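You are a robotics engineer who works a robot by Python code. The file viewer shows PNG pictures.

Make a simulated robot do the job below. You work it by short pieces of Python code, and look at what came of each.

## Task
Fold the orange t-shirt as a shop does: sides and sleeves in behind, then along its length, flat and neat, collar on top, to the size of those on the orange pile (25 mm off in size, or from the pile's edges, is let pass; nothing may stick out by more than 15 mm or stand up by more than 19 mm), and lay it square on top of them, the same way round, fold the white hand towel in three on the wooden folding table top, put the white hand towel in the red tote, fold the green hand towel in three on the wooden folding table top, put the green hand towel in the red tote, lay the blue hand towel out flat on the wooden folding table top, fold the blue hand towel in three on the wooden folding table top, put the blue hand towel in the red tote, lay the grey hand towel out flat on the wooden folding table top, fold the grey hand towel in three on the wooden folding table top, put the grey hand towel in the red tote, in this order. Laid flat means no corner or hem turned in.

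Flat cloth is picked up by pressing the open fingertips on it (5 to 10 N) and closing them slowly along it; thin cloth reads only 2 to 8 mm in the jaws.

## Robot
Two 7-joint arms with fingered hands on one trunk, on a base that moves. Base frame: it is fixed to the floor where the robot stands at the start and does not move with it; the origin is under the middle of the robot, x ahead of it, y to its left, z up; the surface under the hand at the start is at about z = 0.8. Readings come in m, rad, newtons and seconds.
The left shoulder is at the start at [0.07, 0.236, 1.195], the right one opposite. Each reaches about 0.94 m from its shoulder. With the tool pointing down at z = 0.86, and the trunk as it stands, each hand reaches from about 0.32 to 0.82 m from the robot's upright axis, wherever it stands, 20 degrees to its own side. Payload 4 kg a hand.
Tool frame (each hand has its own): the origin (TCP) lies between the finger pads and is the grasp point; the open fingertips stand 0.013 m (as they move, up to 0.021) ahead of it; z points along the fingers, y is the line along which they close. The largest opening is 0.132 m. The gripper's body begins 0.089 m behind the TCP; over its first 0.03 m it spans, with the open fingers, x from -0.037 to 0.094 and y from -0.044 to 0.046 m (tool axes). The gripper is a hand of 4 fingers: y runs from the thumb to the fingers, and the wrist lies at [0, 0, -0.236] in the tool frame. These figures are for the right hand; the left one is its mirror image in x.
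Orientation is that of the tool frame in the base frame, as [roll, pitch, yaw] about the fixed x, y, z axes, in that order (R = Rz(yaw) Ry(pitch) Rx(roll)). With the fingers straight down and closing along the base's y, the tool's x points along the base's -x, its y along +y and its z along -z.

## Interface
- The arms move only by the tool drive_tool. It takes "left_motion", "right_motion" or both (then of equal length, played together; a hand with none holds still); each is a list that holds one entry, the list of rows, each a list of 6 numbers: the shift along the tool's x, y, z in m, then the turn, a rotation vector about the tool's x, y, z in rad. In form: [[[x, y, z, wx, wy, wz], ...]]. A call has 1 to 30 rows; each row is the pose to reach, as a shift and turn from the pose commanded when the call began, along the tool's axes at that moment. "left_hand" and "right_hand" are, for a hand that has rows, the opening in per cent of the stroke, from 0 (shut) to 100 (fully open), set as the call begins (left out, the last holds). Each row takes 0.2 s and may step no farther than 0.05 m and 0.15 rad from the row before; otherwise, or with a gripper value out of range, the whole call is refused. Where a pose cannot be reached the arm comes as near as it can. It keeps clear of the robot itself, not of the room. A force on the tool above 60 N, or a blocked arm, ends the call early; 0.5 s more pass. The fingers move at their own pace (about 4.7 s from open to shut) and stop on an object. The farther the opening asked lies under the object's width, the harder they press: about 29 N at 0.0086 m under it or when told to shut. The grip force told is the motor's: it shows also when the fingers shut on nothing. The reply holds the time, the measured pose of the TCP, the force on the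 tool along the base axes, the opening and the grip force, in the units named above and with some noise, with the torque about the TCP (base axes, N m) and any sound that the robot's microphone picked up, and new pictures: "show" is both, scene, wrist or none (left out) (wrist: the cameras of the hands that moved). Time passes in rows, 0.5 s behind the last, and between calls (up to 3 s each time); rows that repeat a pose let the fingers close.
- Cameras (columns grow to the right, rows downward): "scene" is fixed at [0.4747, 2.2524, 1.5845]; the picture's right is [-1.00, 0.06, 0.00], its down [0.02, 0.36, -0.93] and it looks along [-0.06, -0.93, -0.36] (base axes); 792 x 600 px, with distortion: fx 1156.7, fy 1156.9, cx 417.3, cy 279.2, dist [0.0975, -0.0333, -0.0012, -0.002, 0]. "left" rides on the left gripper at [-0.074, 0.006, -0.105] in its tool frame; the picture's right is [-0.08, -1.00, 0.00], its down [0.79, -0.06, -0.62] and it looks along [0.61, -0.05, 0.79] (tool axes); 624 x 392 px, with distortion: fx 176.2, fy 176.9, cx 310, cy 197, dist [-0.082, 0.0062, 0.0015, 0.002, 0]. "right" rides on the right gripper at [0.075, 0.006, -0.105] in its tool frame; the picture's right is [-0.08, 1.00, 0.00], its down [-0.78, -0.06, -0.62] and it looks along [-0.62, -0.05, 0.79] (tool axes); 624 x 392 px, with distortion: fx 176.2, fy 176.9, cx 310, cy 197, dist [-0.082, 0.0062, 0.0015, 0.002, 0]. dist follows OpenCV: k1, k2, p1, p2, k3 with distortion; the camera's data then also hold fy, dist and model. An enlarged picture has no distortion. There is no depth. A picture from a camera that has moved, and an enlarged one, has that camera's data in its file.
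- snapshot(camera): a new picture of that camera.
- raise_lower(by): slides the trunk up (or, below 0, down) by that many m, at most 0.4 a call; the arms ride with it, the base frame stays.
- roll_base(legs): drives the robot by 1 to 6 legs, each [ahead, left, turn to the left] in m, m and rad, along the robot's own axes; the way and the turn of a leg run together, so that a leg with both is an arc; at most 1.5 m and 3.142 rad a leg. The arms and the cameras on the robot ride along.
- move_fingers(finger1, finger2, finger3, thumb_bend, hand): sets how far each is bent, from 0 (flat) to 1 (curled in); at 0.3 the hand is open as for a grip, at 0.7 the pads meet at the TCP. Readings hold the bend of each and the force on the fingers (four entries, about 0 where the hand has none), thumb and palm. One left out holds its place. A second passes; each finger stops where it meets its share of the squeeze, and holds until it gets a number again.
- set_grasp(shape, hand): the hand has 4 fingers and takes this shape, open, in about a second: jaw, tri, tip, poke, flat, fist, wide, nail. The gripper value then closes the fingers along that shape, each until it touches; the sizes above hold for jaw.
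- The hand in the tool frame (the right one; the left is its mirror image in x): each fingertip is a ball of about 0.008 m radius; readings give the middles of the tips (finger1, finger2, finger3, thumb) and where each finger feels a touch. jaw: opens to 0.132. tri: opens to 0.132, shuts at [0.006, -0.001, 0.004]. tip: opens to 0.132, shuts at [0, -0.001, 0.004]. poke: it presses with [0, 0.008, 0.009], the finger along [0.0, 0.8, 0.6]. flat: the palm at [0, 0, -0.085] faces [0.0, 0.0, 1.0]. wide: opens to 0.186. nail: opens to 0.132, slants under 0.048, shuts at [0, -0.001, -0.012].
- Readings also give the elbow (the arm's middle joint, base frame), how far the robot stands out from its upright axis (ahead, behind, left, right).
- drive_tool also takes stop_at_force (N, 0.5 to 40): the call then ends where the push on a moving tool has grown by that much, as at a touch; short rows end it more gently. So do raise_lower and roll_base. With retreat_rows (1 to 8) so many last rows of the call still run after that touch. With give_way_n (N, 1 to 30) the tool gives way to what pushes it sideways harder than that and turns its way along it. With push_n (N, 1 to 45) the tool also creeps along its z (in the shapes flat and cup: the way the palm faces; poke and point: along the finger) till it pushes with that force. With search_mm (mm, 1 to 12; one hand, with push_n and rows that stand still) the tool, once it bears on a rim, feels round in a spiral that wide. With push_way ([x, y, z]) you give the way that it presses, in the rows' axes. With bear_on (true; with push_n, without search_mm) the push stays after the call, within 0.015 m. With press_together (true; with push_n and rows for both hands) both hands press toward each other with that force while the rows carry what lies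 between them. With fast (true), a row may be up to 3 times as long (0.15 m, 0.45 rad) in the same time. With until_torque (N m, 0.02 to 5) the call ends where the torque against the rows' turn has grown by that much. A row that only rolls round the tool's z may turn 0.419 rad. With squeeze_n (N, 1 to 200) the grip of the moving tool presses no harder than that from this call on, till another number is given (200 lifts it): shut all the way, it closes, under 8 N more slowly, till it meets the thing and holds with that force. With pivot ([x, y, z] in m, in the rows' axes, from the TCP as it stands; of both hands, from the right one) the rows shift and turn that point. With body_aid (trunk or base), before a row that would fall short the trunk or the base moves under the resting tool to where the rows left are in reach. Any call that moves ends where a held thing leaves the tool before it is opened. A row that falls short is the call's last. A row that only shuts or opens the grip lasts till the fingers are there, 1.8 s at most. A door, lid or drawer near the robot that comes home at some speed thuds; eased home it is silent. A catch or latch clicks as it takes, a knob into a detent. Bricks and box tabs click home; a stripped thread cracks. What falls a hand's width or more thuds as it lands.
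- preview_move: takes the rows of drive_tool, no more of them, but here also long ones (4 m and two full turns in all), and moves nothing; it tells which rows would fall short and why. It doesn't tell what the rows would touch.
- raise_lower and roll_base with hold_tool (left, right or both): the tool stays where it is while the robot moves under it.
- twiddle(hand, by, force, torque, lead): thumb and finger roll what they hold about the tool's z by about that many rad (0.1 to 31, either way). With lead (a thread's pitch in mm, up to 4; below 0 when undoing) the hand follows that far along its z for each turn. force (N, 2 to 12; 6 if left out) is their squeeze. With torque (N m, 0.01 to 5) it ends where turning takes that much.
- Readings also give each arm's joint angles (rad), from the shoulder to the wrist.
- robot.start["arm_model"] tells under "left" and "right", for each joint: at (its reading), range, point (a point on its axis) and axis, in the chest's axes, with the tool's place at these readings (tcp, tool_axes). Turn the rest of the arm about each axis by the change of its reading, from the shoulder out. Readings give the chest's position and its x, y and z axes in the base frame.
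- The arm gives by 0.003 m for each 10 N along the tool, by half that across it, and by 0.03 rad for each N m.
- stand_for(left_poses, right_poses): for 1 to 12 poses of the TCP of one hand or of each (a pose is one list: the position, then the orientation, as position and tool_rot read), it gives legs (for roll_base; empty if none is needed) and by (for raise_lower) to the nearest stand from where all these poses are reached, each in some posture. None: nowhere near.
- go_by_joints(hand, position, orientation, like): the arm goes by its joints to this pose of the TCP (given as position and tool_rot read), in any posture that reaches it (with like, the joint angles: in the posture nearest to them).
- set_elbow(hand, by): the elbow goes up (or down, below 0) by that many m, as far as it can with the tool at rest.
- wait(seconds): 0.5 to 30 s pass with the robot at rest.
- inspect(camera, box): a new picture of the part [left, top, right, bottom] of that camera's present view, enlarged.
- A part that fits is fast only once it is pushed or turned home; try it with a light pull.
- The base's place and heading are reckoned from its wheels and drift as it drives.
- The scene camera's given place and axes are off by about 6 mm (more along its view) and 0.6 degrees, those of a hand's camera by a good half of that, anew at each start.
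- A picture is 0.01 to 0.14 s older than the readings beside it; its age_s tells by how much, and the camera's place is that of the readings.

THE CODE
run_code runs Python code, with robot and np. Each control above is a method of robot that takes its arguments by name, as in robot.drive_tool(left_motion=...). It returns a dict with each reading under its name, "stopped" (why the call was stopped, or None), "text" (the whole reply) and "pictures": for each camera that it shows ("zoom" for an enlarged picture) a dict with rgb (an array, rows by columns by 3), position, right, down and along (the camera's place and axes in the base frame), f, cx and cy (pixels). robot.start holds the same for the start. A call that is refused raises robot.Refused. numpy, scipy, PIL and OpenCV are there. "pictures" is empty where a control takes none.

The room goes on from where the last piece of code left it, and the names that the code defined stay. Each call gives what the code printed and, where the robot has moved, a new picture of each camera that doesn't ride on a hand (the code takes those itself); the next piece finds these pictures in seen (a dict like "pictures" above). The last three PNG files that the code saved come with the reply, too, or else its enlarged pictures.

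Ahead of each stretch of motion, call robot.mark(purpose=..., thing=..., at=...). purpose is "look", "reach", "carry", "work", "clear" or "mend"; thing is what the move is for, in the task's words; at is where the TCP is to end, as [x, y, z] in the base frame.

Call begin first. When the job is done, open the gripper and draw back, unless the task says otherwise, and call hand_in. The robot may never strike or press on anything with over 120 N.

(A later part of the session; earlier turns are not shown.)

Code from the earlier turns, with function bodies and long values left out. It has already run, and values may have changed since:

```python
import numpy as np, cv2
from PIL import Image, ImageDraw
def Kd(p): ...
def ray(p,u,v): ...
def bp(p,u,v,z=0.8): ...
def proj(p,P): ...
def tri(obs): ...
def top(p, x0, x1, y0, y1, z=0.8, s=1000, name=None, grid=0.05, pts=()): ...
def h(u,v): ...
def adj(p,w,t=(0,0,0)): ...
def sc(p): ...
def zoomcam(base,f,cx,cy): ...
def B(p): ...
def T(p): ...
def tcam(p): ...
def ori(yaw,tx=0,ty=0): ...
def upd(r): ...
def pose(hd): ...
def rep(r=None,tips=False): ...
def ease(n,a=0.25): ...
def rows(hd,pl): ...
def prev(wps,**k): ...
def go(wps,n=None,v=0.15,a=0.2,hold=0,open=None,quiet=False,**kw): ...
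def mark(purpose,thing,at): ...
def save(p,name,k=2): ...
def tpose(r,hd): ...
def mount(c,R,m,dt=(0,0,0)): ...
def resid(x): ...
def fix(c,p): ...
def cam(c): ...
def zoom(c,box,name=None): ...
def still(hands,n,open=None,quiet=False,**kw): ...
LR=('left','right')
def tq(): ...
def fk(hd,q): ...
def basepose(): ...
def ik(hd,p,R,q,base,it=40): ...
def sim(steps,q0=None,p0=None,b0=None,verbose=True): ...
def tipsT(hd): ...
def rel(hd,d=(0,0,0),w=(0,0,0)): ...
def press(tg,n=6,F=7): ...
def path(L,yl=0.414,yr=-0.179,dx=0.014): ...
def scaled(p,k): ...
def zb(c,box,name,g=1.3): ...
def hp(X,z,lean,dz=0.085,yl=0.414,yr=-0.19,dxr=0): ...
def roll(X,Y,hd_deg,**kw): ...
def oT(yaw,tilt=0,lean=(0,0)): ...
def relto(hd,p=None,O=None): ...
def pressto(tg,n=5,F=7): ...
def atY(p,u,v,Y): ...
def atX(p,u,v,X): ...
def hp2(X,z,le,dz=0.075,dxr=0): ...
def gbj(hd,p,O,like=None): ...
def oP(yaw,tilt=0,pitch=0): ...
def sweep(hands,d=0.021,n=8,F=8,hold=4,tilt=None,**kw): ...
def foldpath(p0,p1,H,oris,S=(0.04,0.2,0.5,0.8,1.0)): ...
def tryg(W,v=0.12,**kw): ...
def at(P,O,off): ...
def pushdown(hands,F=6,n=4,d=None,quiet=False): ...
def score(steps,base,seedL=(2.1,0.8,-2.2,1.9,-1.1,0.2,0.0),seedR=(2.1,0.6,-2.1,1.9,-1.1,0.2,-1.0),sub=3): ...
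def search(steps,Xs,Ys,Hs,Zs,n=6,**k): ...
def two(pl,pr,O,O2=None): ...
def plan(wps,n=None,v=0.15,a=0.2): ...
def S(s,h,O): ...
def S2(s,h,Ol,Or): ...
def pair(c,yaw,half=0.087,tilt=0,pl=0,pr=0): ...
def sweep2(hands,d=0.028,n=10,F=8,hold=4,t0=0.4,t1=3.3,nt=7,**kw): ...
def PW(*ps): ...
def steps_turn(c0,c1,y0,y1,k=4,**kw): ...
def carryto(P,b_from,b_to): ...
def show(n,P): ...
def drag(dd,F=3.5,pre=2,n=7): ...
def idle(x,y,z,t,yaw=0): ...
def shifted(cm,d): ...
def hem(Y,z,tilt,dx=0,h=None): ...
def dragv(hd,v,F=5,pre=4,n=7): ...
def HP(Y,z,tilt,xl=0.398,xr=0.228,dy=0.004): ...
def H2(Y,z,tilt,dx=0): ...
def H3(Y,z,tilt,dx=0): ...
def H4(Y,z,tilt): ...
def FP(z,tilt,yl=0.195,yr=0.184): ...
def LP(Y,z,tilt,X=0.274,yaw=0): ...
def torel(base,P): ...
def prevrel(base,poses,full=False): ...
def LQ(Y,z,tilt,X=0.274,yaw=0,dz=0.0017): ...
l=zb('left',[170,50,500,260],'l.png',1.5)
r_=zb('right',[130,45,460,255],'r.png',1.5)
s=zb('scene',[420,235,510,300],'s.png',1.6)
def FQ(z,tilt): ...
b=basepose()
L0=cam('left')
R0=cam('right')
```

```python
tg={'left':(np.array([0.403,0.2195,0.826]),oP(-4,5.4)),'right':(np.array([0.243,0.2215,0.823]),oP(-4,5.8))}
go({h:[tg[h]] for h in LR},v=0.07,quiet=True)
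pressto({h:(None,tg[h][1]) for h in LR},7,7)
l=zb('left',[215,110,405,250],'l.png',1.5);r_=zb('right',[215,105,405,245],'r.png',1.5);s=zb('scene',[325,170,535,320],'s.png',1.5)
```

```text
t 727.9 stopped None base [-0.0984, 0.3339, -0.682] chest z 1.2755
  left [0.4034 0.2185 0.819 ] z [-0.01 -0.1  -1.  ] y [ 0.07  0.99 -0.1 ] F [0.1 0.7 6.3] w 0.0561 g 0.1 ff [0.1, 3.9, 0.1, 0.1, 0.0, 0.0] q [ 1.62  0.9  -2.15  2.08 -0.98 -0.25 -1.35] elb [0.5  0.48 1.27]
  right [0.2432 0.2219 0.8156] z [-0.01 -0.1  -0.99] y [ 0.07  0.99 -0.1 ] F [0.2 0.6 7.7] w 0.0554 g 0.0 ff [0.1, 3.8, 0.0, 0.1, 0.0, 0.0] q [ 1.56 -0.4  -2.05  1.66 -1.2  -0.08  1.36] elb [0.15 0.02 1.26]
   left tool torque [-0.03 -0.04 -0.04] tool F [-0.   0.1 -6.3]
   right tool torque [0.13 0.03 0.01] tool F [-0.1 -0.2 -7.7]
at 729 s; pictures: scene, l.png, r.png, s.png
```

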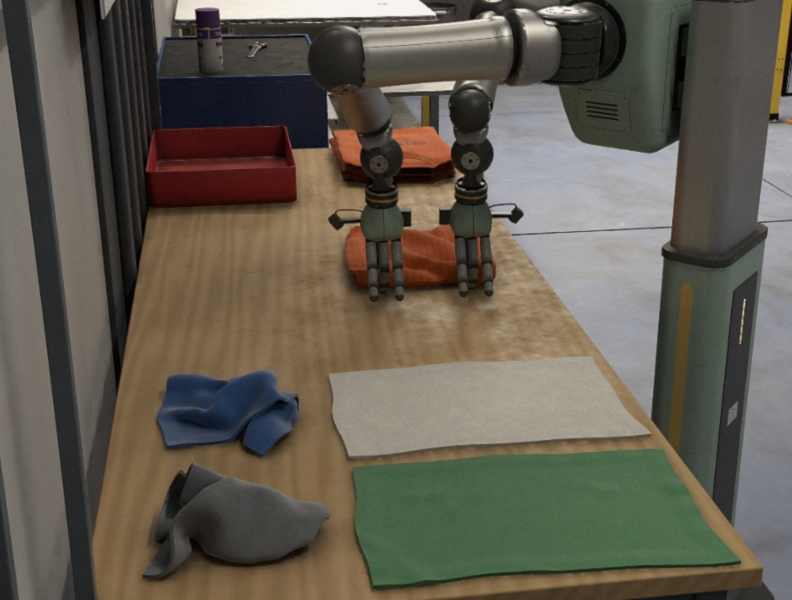

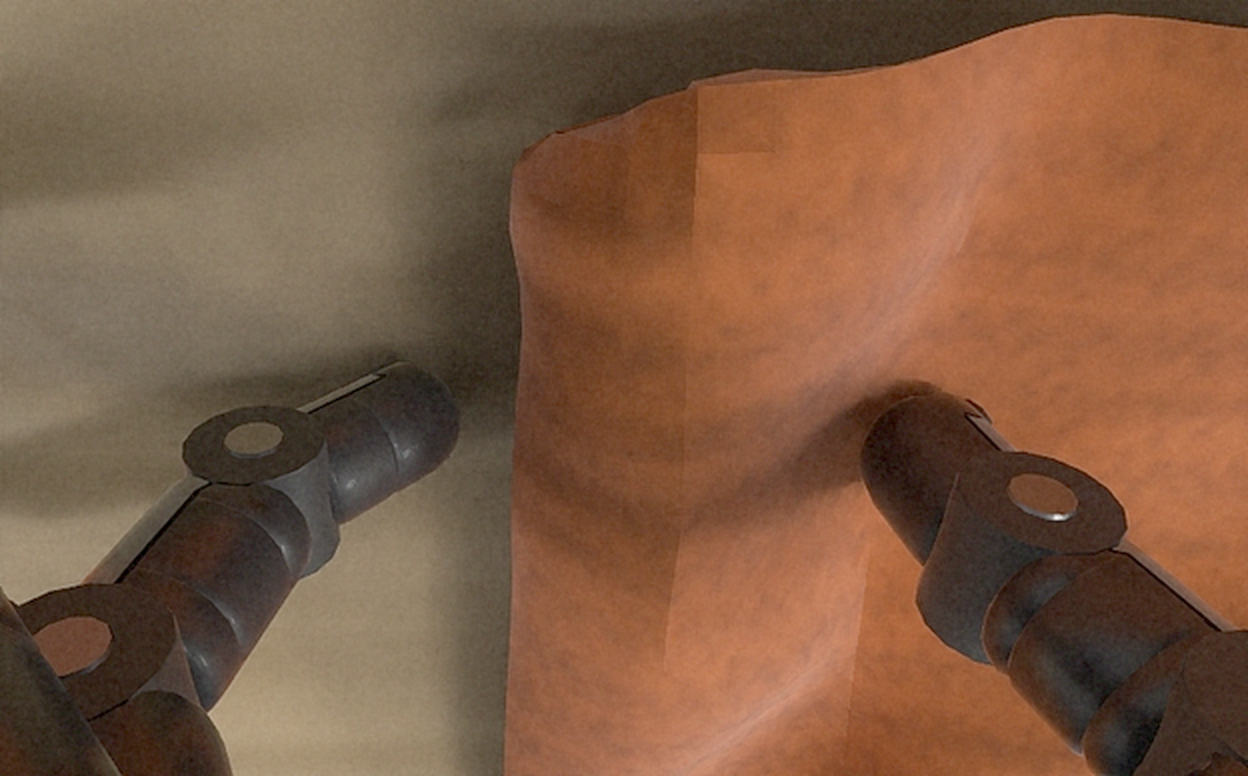

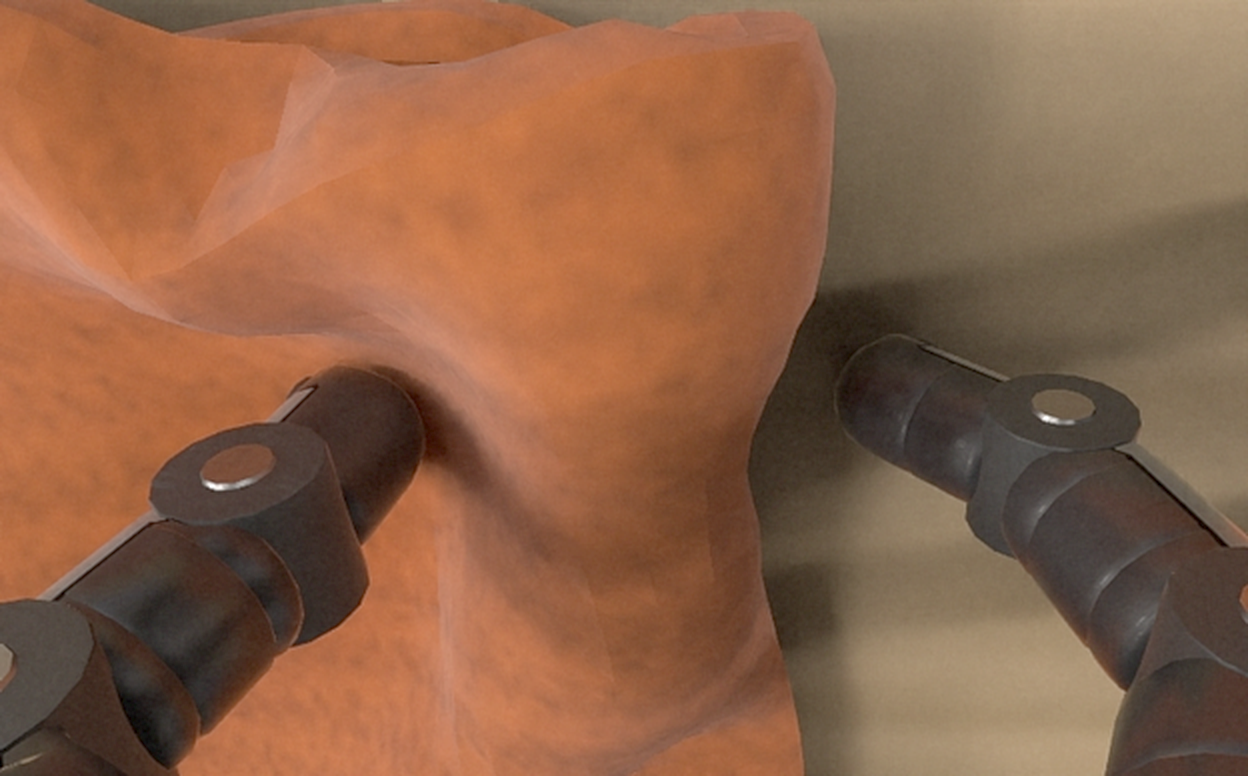

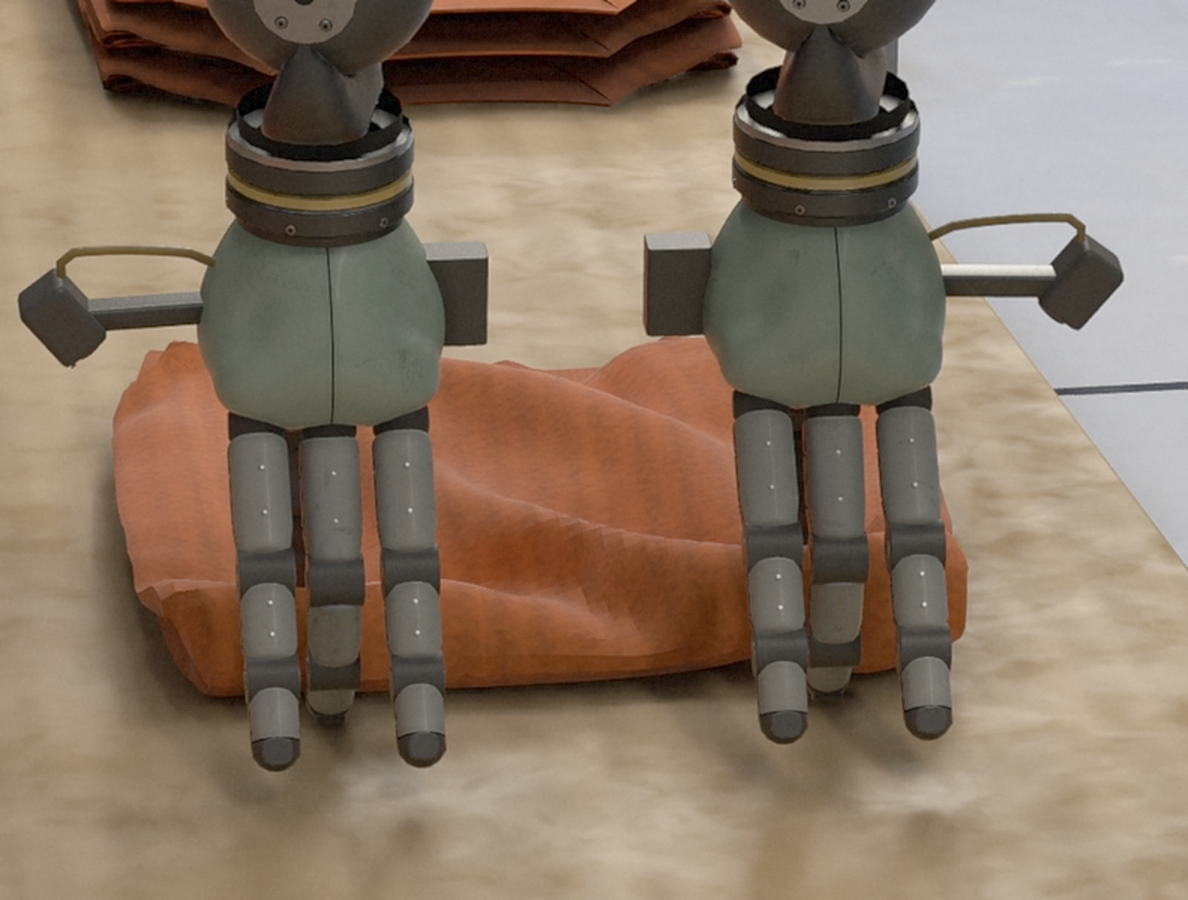

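```python
sweep2(LR,d=0.026,n=10,F=8,hold=7,t0={'left':0.0,'right':0.1},t1={'left':2.6,'right':2.7},nt=7)
l=zb('left',[215,110,405,250],'l.png',1.5);r_=zb('right',[215,105,405,245],'r.png',1.5);s=zb('scene',[325,170,535,320],'s.png',1.5)
```

```text
t 732.7 stopped None base [-0.0984, 0.3338, -0.682] chest z 1.2756
  left [0.4014 0.192  0.8195] z [-0.01 -0.13 -0.99] y [ 0.07  0.99 -0.13] F [0.  0.2 9.9] w 0.0092 g 29.5 ff [1.3, 0.0, 3.0, 0.0, 0.1, 0.0] q [ 1.6   0.86 -2.12  2.04 -0.95 -0.25 -1.35] elb [0.5  0.46 1.27]
    tips [[-0.0233, 0.0872, -0.0007], [0.0001, 0.0114, 0.0042], [0.0236, 0.0859, 0.0], [0.0002, -0.0095, 0.0025]] [0.14, 0.69, 0.19, 0.68]
  right [0.2418 0.1952 0.8163] z [-0.01 -0.14 -0.99] y [ 0.07  0.99 -0.14] F [-0.1 -0.6  9.8] w 0.011 g 28.7 ff [1.1, 0.0, 2.0, 0.0, 0.1, 0.1] q [ 1.58 -0.37 -2.07  1.68 -1.21 -0.08  1.34] elb [0.15 0.01 1.26]
    tips [[0.0228, 0.0881, -0.0011], [-0.0004, 0.0103, 0.0024], [-0.0233, 0.0875, -0.001], [-0.0009, -0.0111, 0.0017]] [0.15, 0.7, 0.17, 0.67]
at 735 s; pictures: scene, l.png, r.png, s.png
```

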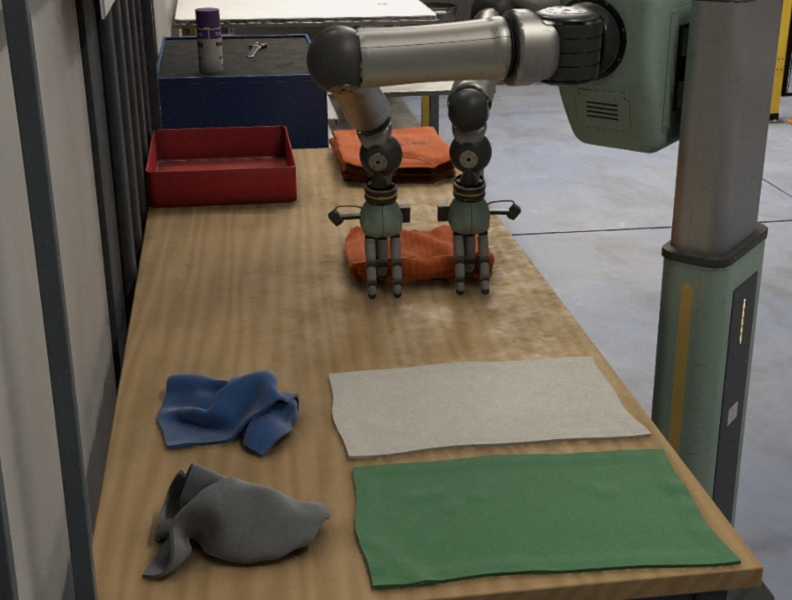

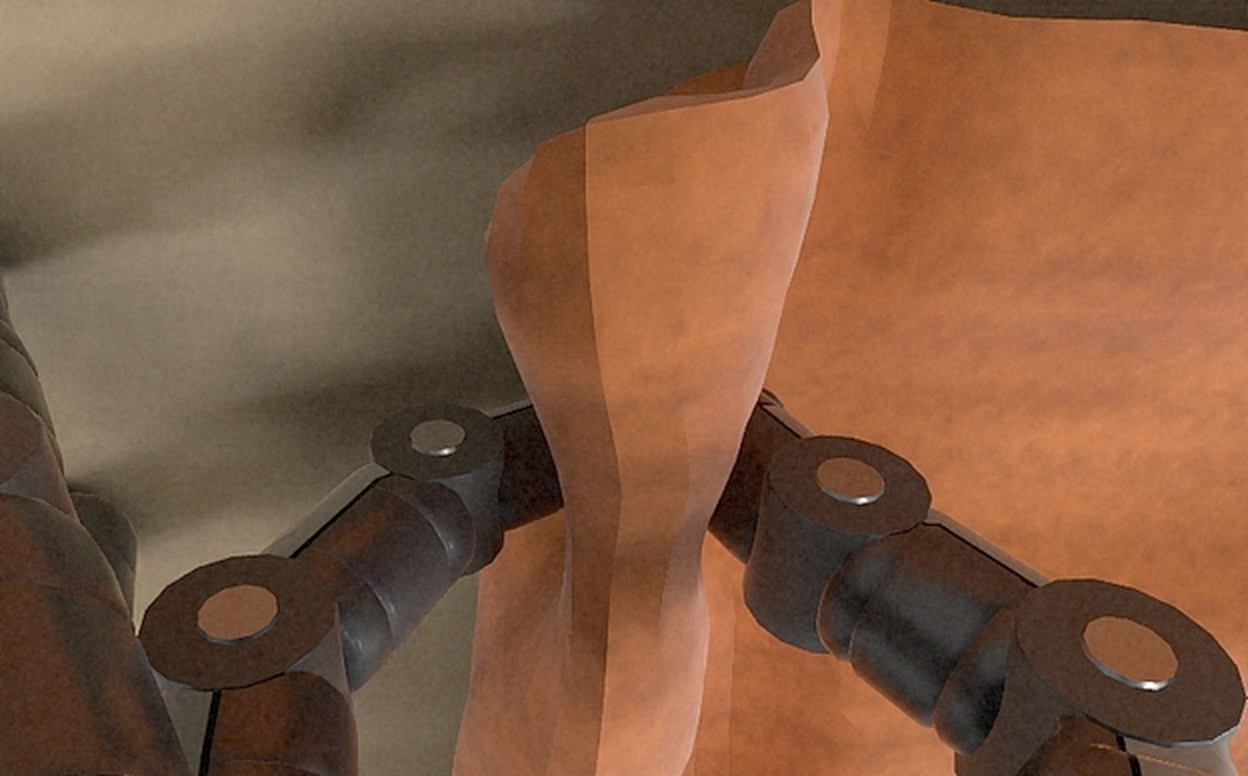

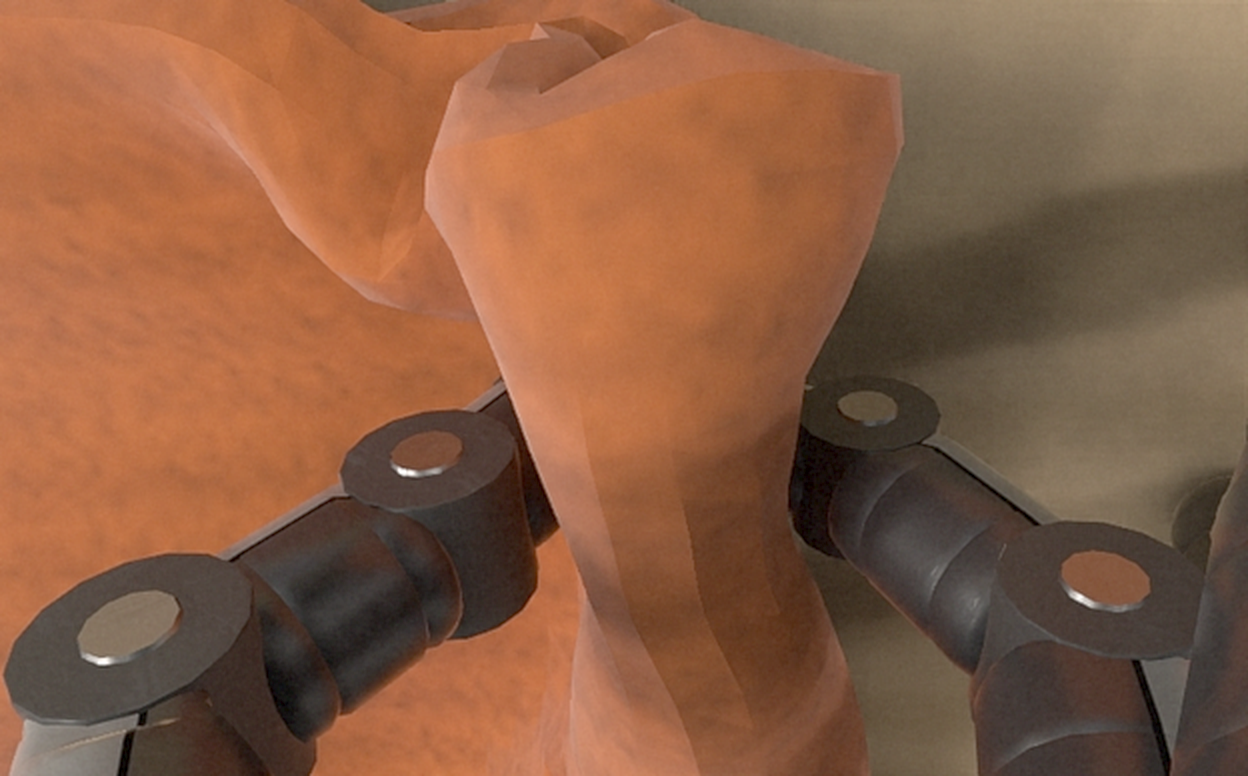

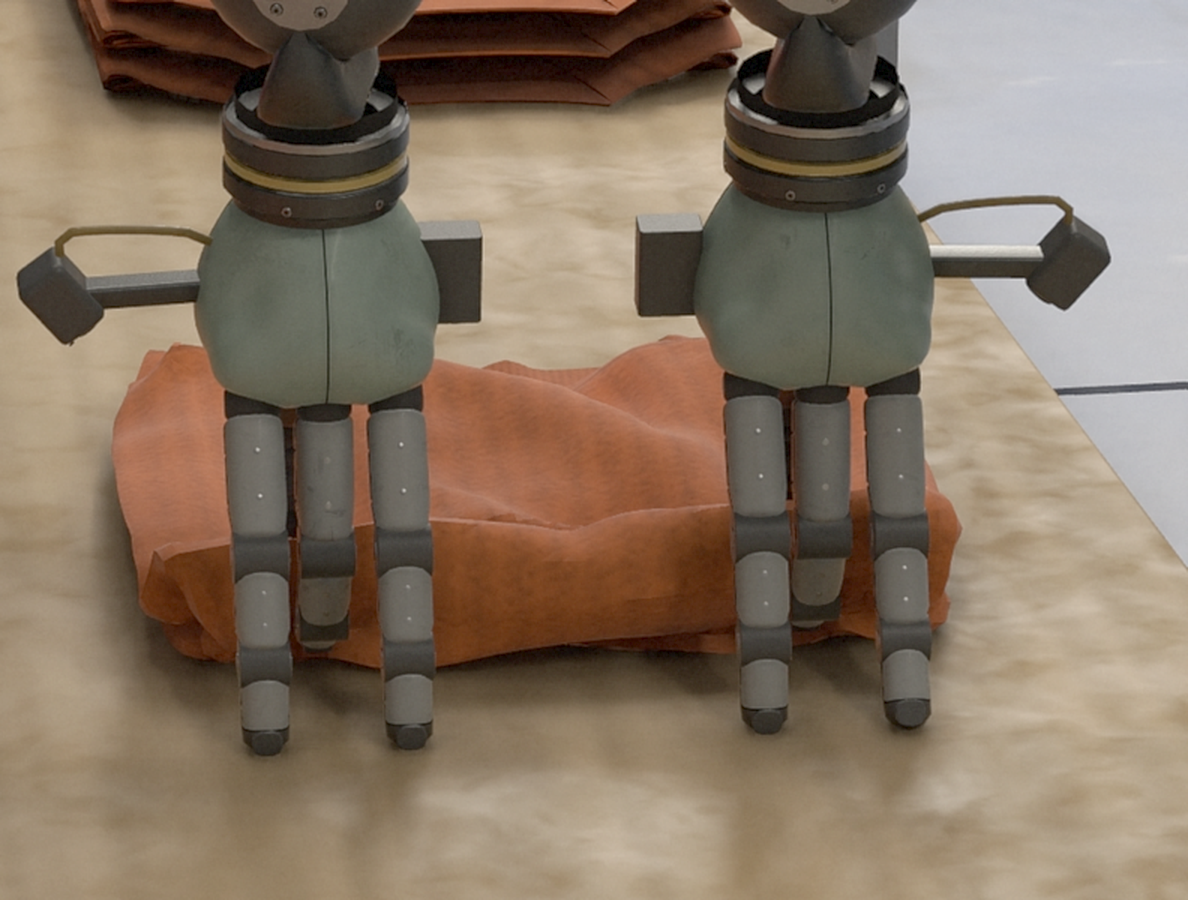

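```python
pl,pr=pose('left')[0],pose('right')[0];HALF=np.linalg.norm((pl-pr)[:2])/2;yaw0=np.degrees(np.arctan2(pl[1]-pr[1],pl[0]-pr[0]))+4;print(HALF,yaw0)
mark('carry','orange t-shirt, folded',(0.318,0.14,1.21))
lift=[LQ(0.188,0.85,6,0.3212,-4),LQ(0.168,0.93,2,0.320,-3),LQ(0.148,1.03,0,0.319,-1.5),LQ(0.14,1.15,0,0.318,0)]
tryg(PW(*lift),v=0.14,quiet=True)
upd(robot.raise_lower(by=0.055));rep()
s=zb('scene',[310,20,530,270],'s.png',1.5)
l=zb('left',[170,60,470,260],'l.png',1.5);r_=zb('right',[160,55,460,255],'r.png',1.5)
```

```text
0.07985369434158948 2.843284844639086
t 740.9 stopped None base [-0.0984, 0.3338, -0.682] chest z 1.3321
  left [0.3989 0.1467 1.2026] z [-0. -0. -1.] y [-0.  1. -0.] F [0.2 0.3 0.3] w 0.009 g 29.6 ff [0.0, 0.1, 0.0, 0.1, 0.0, 0.0] q [ 2.45  0.61 -2.13  2.01 -1.26  0.63 -1.07] elb [0.42 0.44 1.55]
  right [0.2383 0.1366 1.1991] z [ 0.   -0.01 -1.  ] y [ 0.    1.   -0.01] F [ 0.5  0.3 -0.9] w 0.011 g 29.2 ff [0.0, 0.0, 0.1, 0.0, 0.1, 0.0] q [ 2.29  0.06 -1.67  1.94 -1.23  0.63  1.19] elb [ 0.02 -0.06  1.56]
at 742 s; pictures: scene, s.png, l.png, r.png
```

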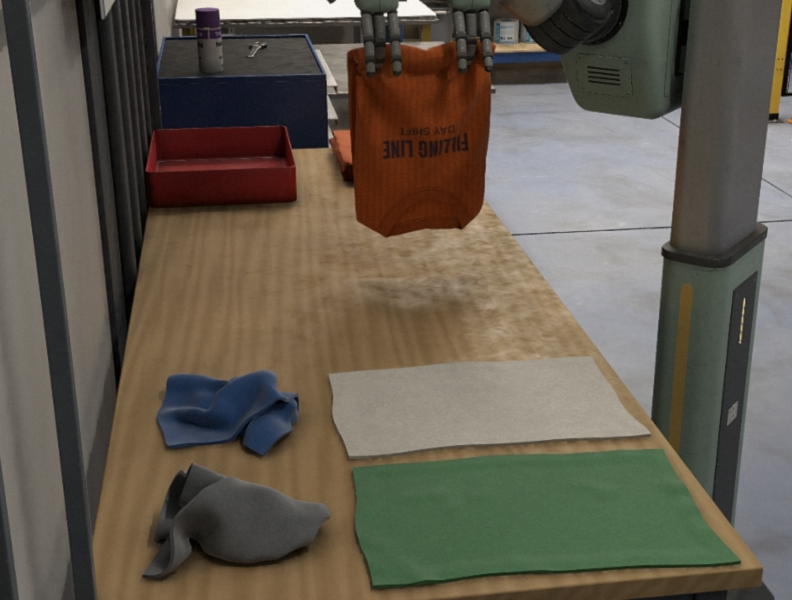

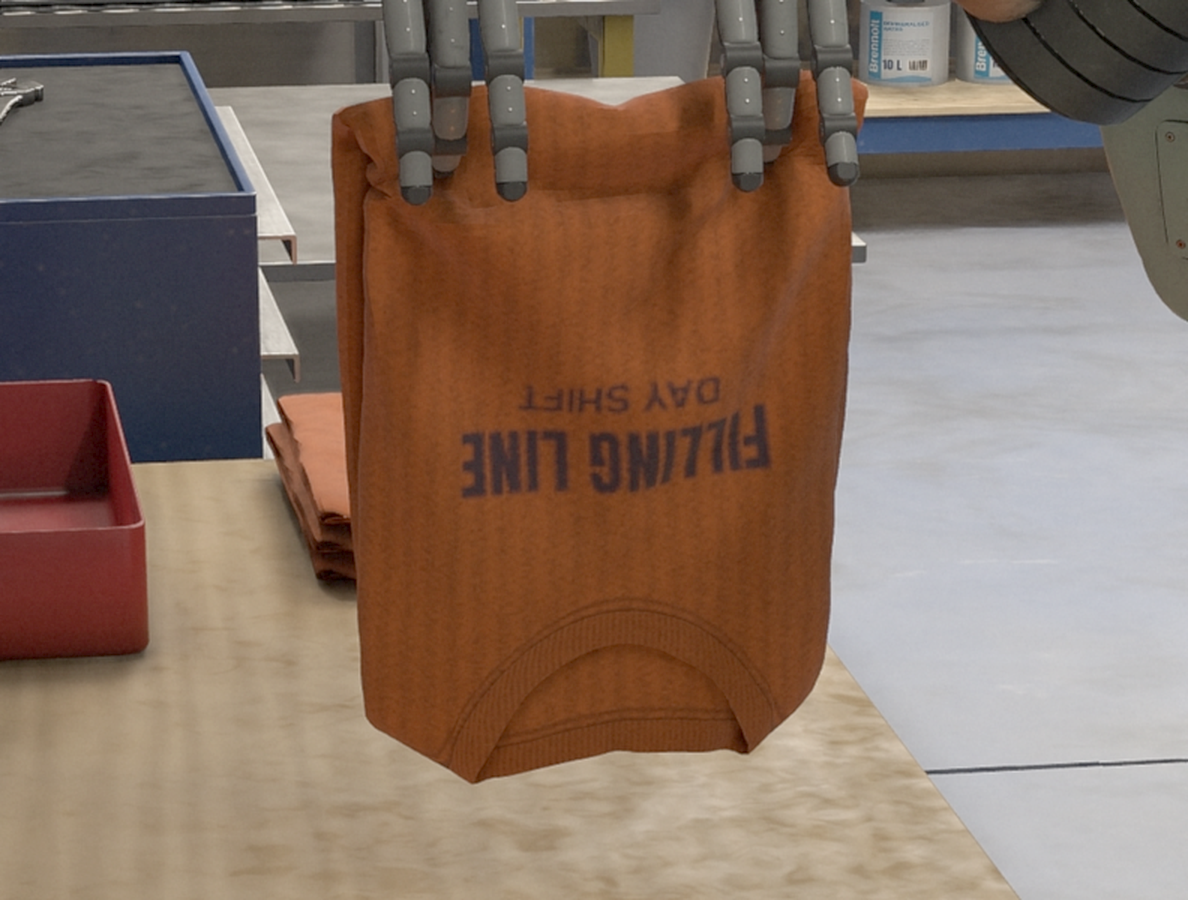

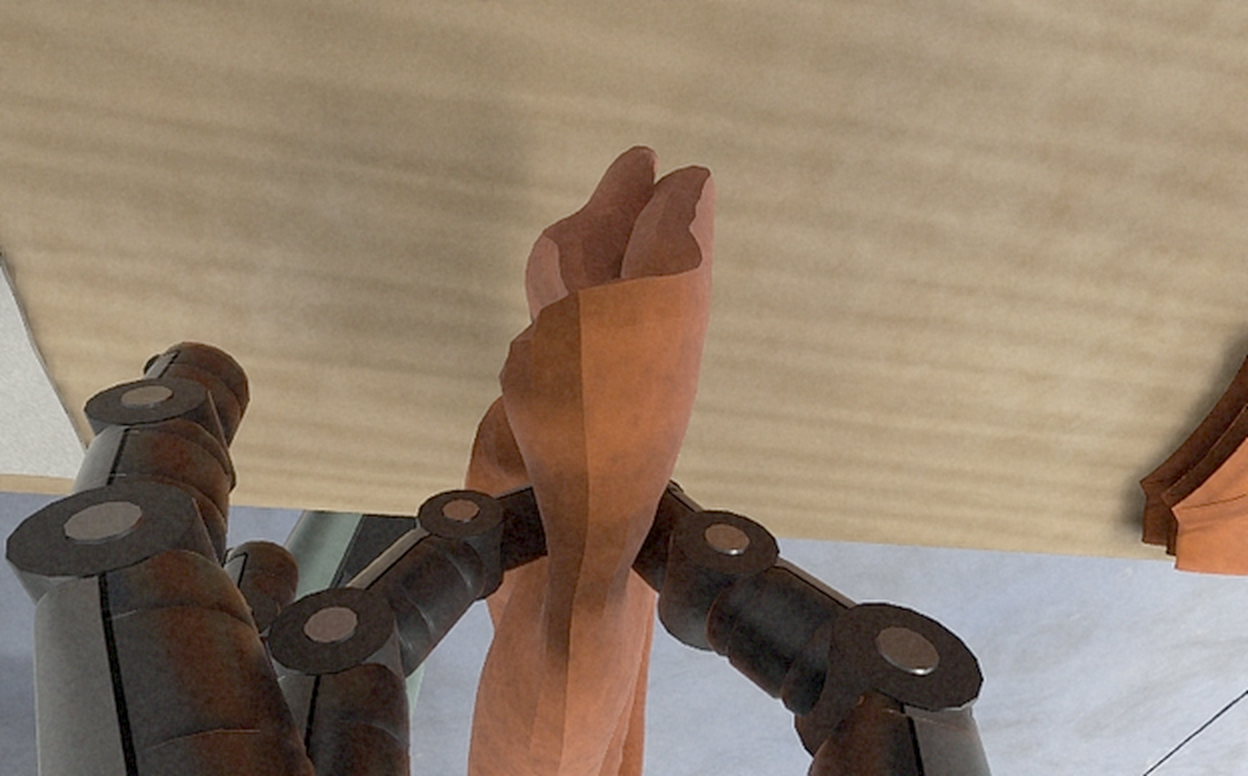

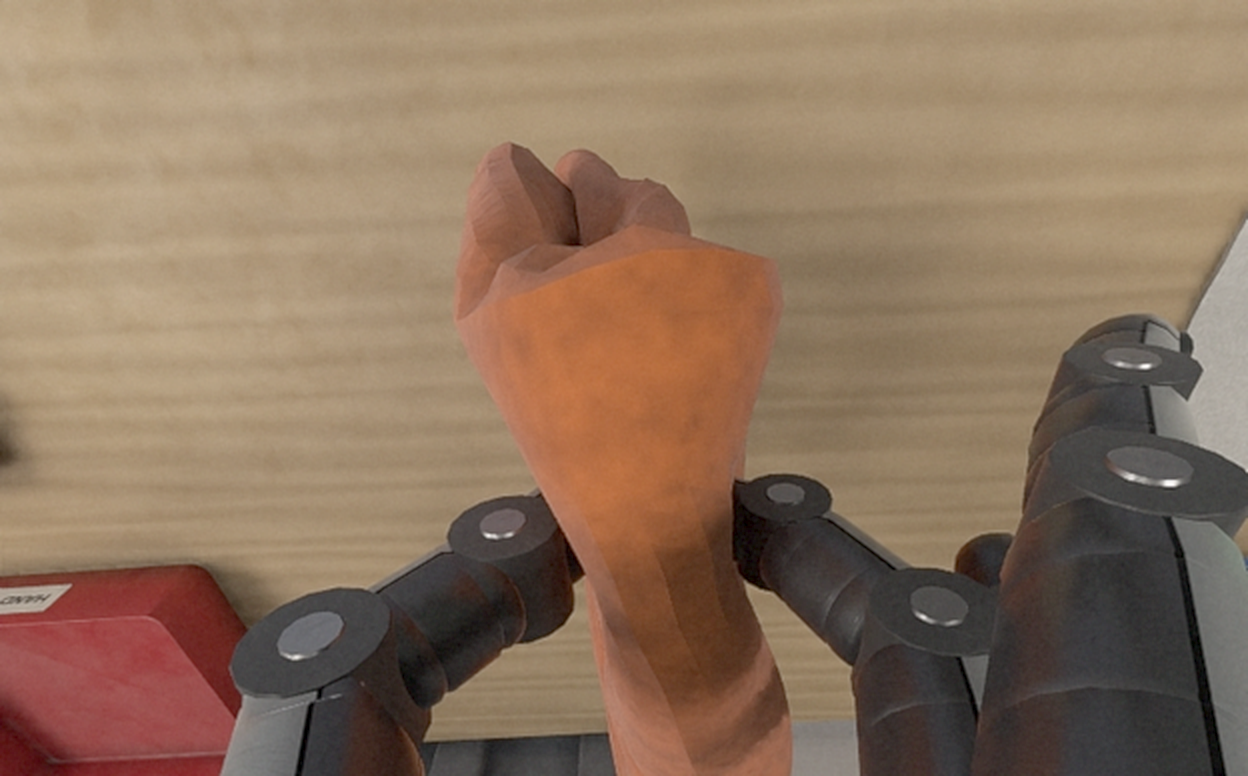

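```python
rep()
Yh=0.135
for nm,(a,b_) in dict(ftip=(474,783),ntip=(748,753),fsh=(368,722),nsh=(822,675),fmid=(352,500),nmid=(839,500),ftop=(333,200),ntop=(851,250),Lfinger=(446,172),Rfinger=(775,162),fchest=(359,620),nchest=(831,600),topL=(500,84),topR=(800,72),topC=(618,105),back=(610,750)).items():
    print(nm,atY(s,a,b_,Yh).round(3))
```

```text
t 740.9 stopped None base [-0.0984, 0.3338, -0.682] chest z 1.3321
  left [0.3989 0.1467 1.2026] z [-0. -0. -1.] y [-0.  1. -0.] F [0.2 0.3 0.3] w 0.009 g 29.6 ff [0.0, 0.1, 0.0, 0.1, 0.0, 0.0] q [ 2.45  0.61 -2.13  2.01 -1.26  0.63 -1.07] elb [0.42 0.44 1.55]
  right [0.2383 0.1366 1.1991] z [ 0.   -0.01 -1.  ] y [ 0.    1.   -0.01] F [ 0.5  0.3 -0.9] w 0.011 g 29.2 ff [0.0, 0.0, 0.1, 0.0, 0.1, 0.0] q [ 2.29  0.06 -1.67  1.94 -1.23  0.63  1.19] elb [ 0.02 -0.06  1.56]
ftip [0.394 0.135 0.871]
ntip [0.247 0.135 0.881]
fsh [0.449 0.135 0.907]
nsh [0.208 0.135 0.922]
fmid [0.456 0.135 1.026]
nmid [0.202 0.135 1.017]
ftop [0.463 0.135 1.18 ]
ntop [0.199 0.135 1.148]
Lfinger [0.406 0.135 1.193]
Rfinger [0.24  0.135 1.193]
fchest [0.453 0.135 0.963]
nchest [0.205 0.135 0.963]
topL [0.379 0.135 1.235]
topR [0.228 0.135 1.238]
topC [0.32  0.135 1.224]
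back [0.322 0.135 0.886]
at 742 s; pictures: none, as the robot has not moved
```

```python
mark('carry','orange t-shirt, folded',(0.267,-0.425,1.2))
b=basepose();roll(b[0]-0.052,b[1]-0.566,-44.3)
upd(robot.wait(seconds=1.0))
s=zb('scene',[290,0,510,200],'s.png',1.5)
l=zb('left',[230,60,500,260],'l.png',1.5);r_=zb('right',[130,55,400,255],'r.png',1.5)
```

```text
t 745.5 stopped None base [-0.0927, -0.2418, -0.679] chest z 1.3321
  left [ 0.3494 -0.4306  1.2035] z [-0.   -0.01 -1.  ] y [ 0.    1.   -0.01] F [-0.  -0.1  0.2] w 0.009 g 29.0 ff [0.0, 0.0, 0.0, 0.0, 0.1, 0.1] q [ 2.45  0.61 -2.13  2.01 -1.26  0.63 -1.07] elb [ 0.37 -0.13  1.55]
  right [ 0.1893 -0.4398  1.1995] z [ 0. -0. -1.] y [ 0.  1. -0.] F [ 0.4  0.6 -0.1] w 0.0108 g 29.5 ff [0.0, 0.0, 0.0, 0.0, 0.0, 0.0] q [ 2.29  0.06 -1.67  1.94 -1.23  0.63  1.19] elb [-0.03 -0.63  1.56]
base now [ -0.114  -0.232 -44.154   1.332]
at 748 s; pictures: scene, s.png, l.png, r.png
```

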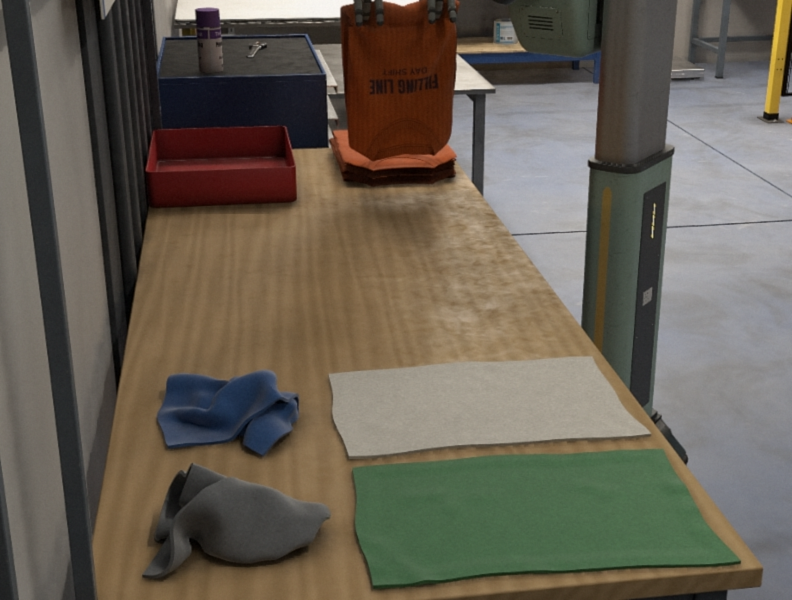

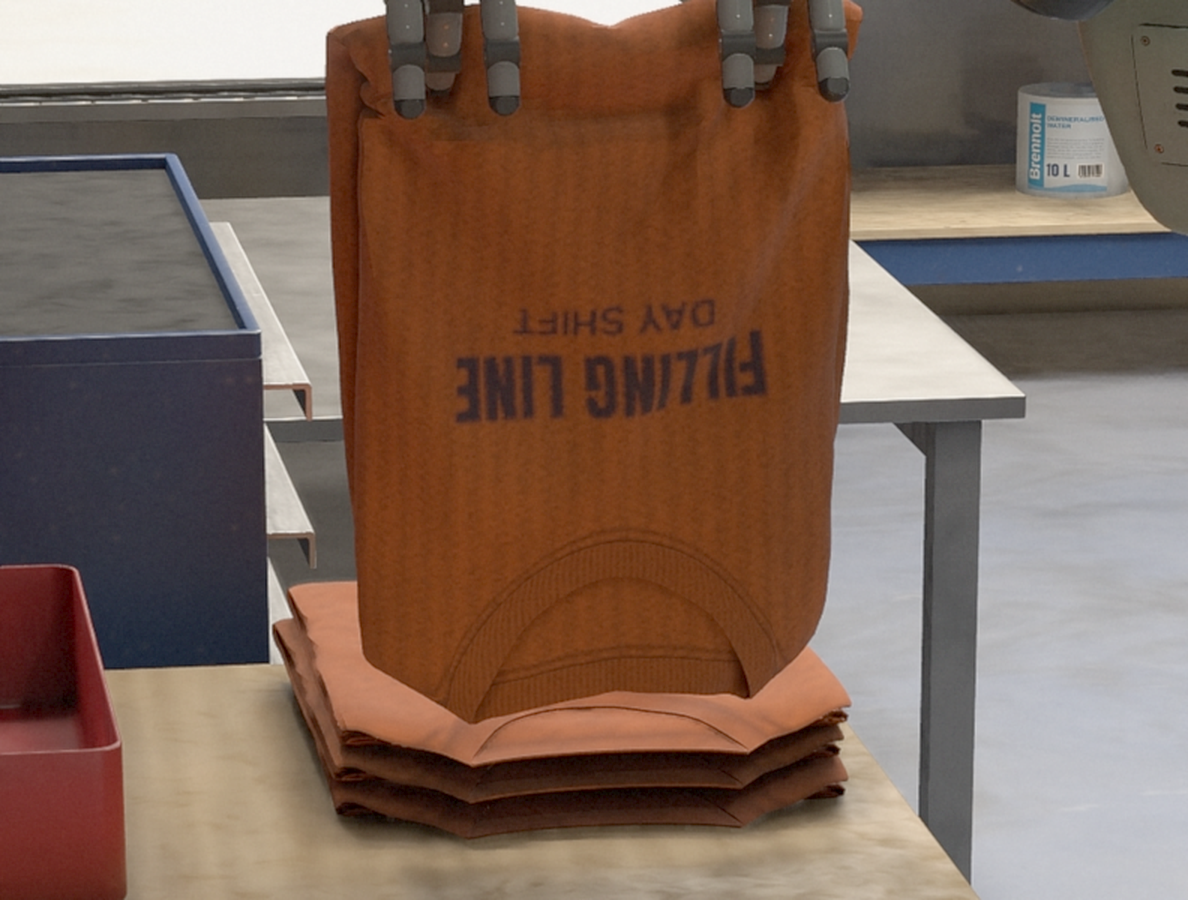

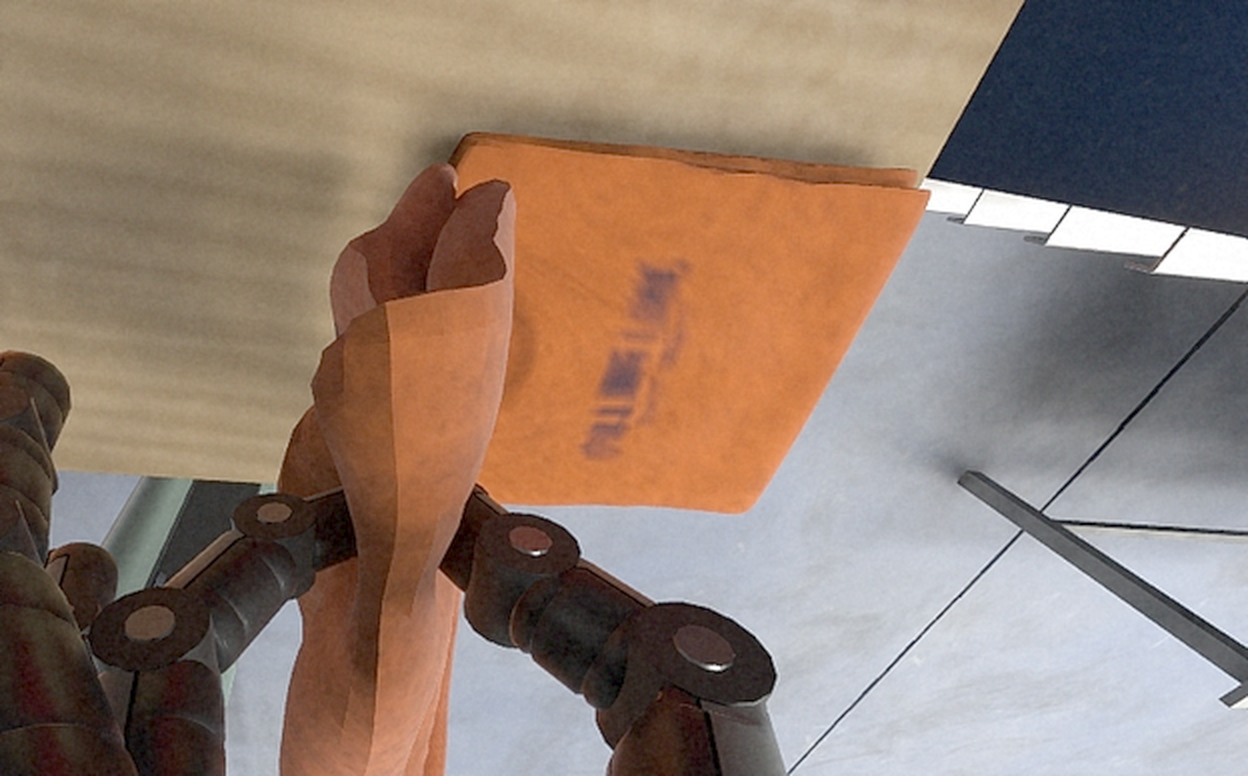

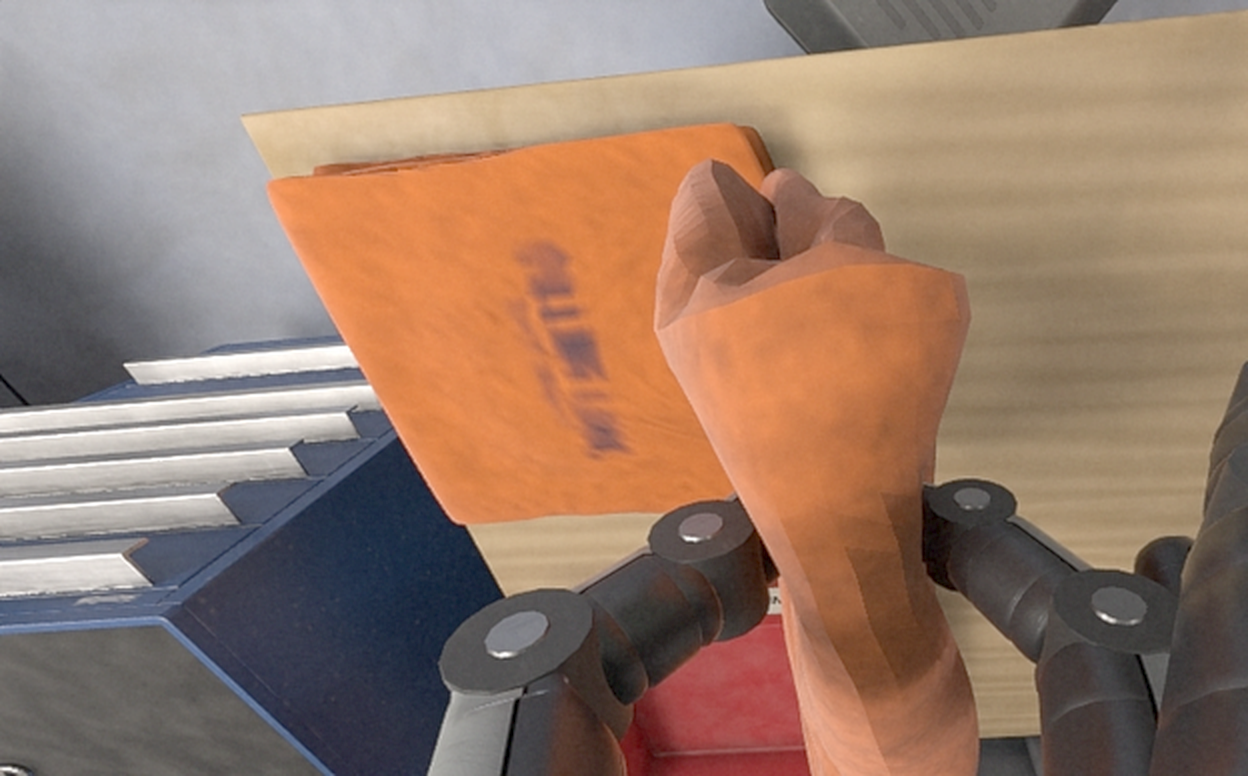

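```python
z=0.859
print('far fold',bp(l,929,192,z),bp(r_,458,524,z),tri([(l,929,192),(r_,458,524)]))
print('near fold',bp(l,748,512,z),bp(r_,268,184,z),tri([(l,748,512),(r_,268,184)]))
print('far sh',bp(l,470,144,z),'near sh',bp(r_,738,125,z))
print('far side',[bp(l,a,b_,z)[:2].round(3).tolist() for a,b_ in [(600,155),(720,172),(820,185)]])
print('near side',[bp(r_,a,b_,z)[:2].round(3).tolist() for a,b_ in [(620,135),(520,150),(400,171)]])
print('scene pile',[bp(s,a,b_,z)[:2].round(3).tolist() for a,b_ in [(340,728),(472,766),(747,752),(849,705),(289,588)]])
print('scene packet',[atY(s,a,b_,-0.415).round(3).tolist() for a,b_ in [(362,655),(472,723),(748,698),(820,625),(328,150),(849,200),(441,92),(766,85)]])
```

```text
far fold [ 0.39676946 -0.7879147   0.859     ] [ 0.39855815 -0.80166956  0.859     ] (array([ 0.39654543, -0.79487632,  0.85889515]), [np.float64(0.005297327249455148), np.float64(0.00529732724945524)])
near fold [ 0.13336035 -0.78641031  0.859     ] [ 0.13146265 -0.7994282   0.859     ] (array([ 0.13139795, -0.79278317,  0.85916542]), [np.float64(0.00502376414858641), np.float64(0.005023764148586311)])
far sh [ 0.39834646 -0.4753209   0.859     ] near sh [ 0.12601347 -0.48917053  0.859     ]
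far side [[0.399, -0.56], [0.397, -0.642], [0.395, -0.712]]
near side [[0.125, -0.563], [0.127, -0.628], [0.132, -0.71]]
scene pile [[0.415, -0.469], [0.355, -0.385], [0.211, -0.391], [0.141, -0.477], [0.413, -0.783]]
scene packet [[0.408, -0.415, 0.912], [0.351, -0.415, 0.874], [0.207, -0.415, 0.881], [0.169, -0.415, 0.919], [0.421, -0.415, 1.168], [0.158, -0.415, 1.138], [0.364, -0.415, 1.196], [0.201, -0.415, 1.196]]
at 748 s; pictures: none, as the robot has not moved
```

```python
mark('carry','orange t-shirt, onto the pile',(0.258,-0.595,1.052))
Xc=0.258
p1=[LQ(-0.420,1.182,0,Xc),LQ(-0.448,1.156,0,Xc),LQ(-0.478,1.134,-2,Xc),LQ(-0.522,1.108,-4,Xc),LQ(-0.585,1.058,-6,Xc)]
tryg(PW(*p1),v=0.07,hold=1)
s=zb('scene',[300,30,500,200],'s.png',1.5)
l=zb('left',[130,40,470,260],'l.png',1.5);r_=zb('right',[160,35,500,255],'r.png',1.5)
```

```text
t 752.9 stopped None base [-0.0927, -0.2418, -0.679] chest z 1.3319
  left [ 0.3376 -0.5821  1.0601] z [-0.    0.11 -0.99] y [-0.    0.99  0.11] F [0.1 0.4 0.5] w 0.009 g 29.3 ff [0.1, 0.0, 0.0, 0.0, 0.0, 0.0] q [ 2.04  0.1  -2.22  1.44 -1.14  0.58 -1.08] elb [ 0.33 -0.33  1.47]
  right [ 0.178  -0.5888  1.0563] z [ 0.    0.11 -0.99] y [0.   0.99 0.11] F [ 0.5  0.8 -0.3] w 0.0106 g 28.5 ff [0.1, 0.0, 0.0, 0.0, 0.0, 0.1] q [ 2.01  0.35 -2.    1.93 -1.09  0.36  0.8 ] elb [-0.07 -0.74  1.46]
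at 754 s; pictures: scene, s.png, l.png, r.png
```

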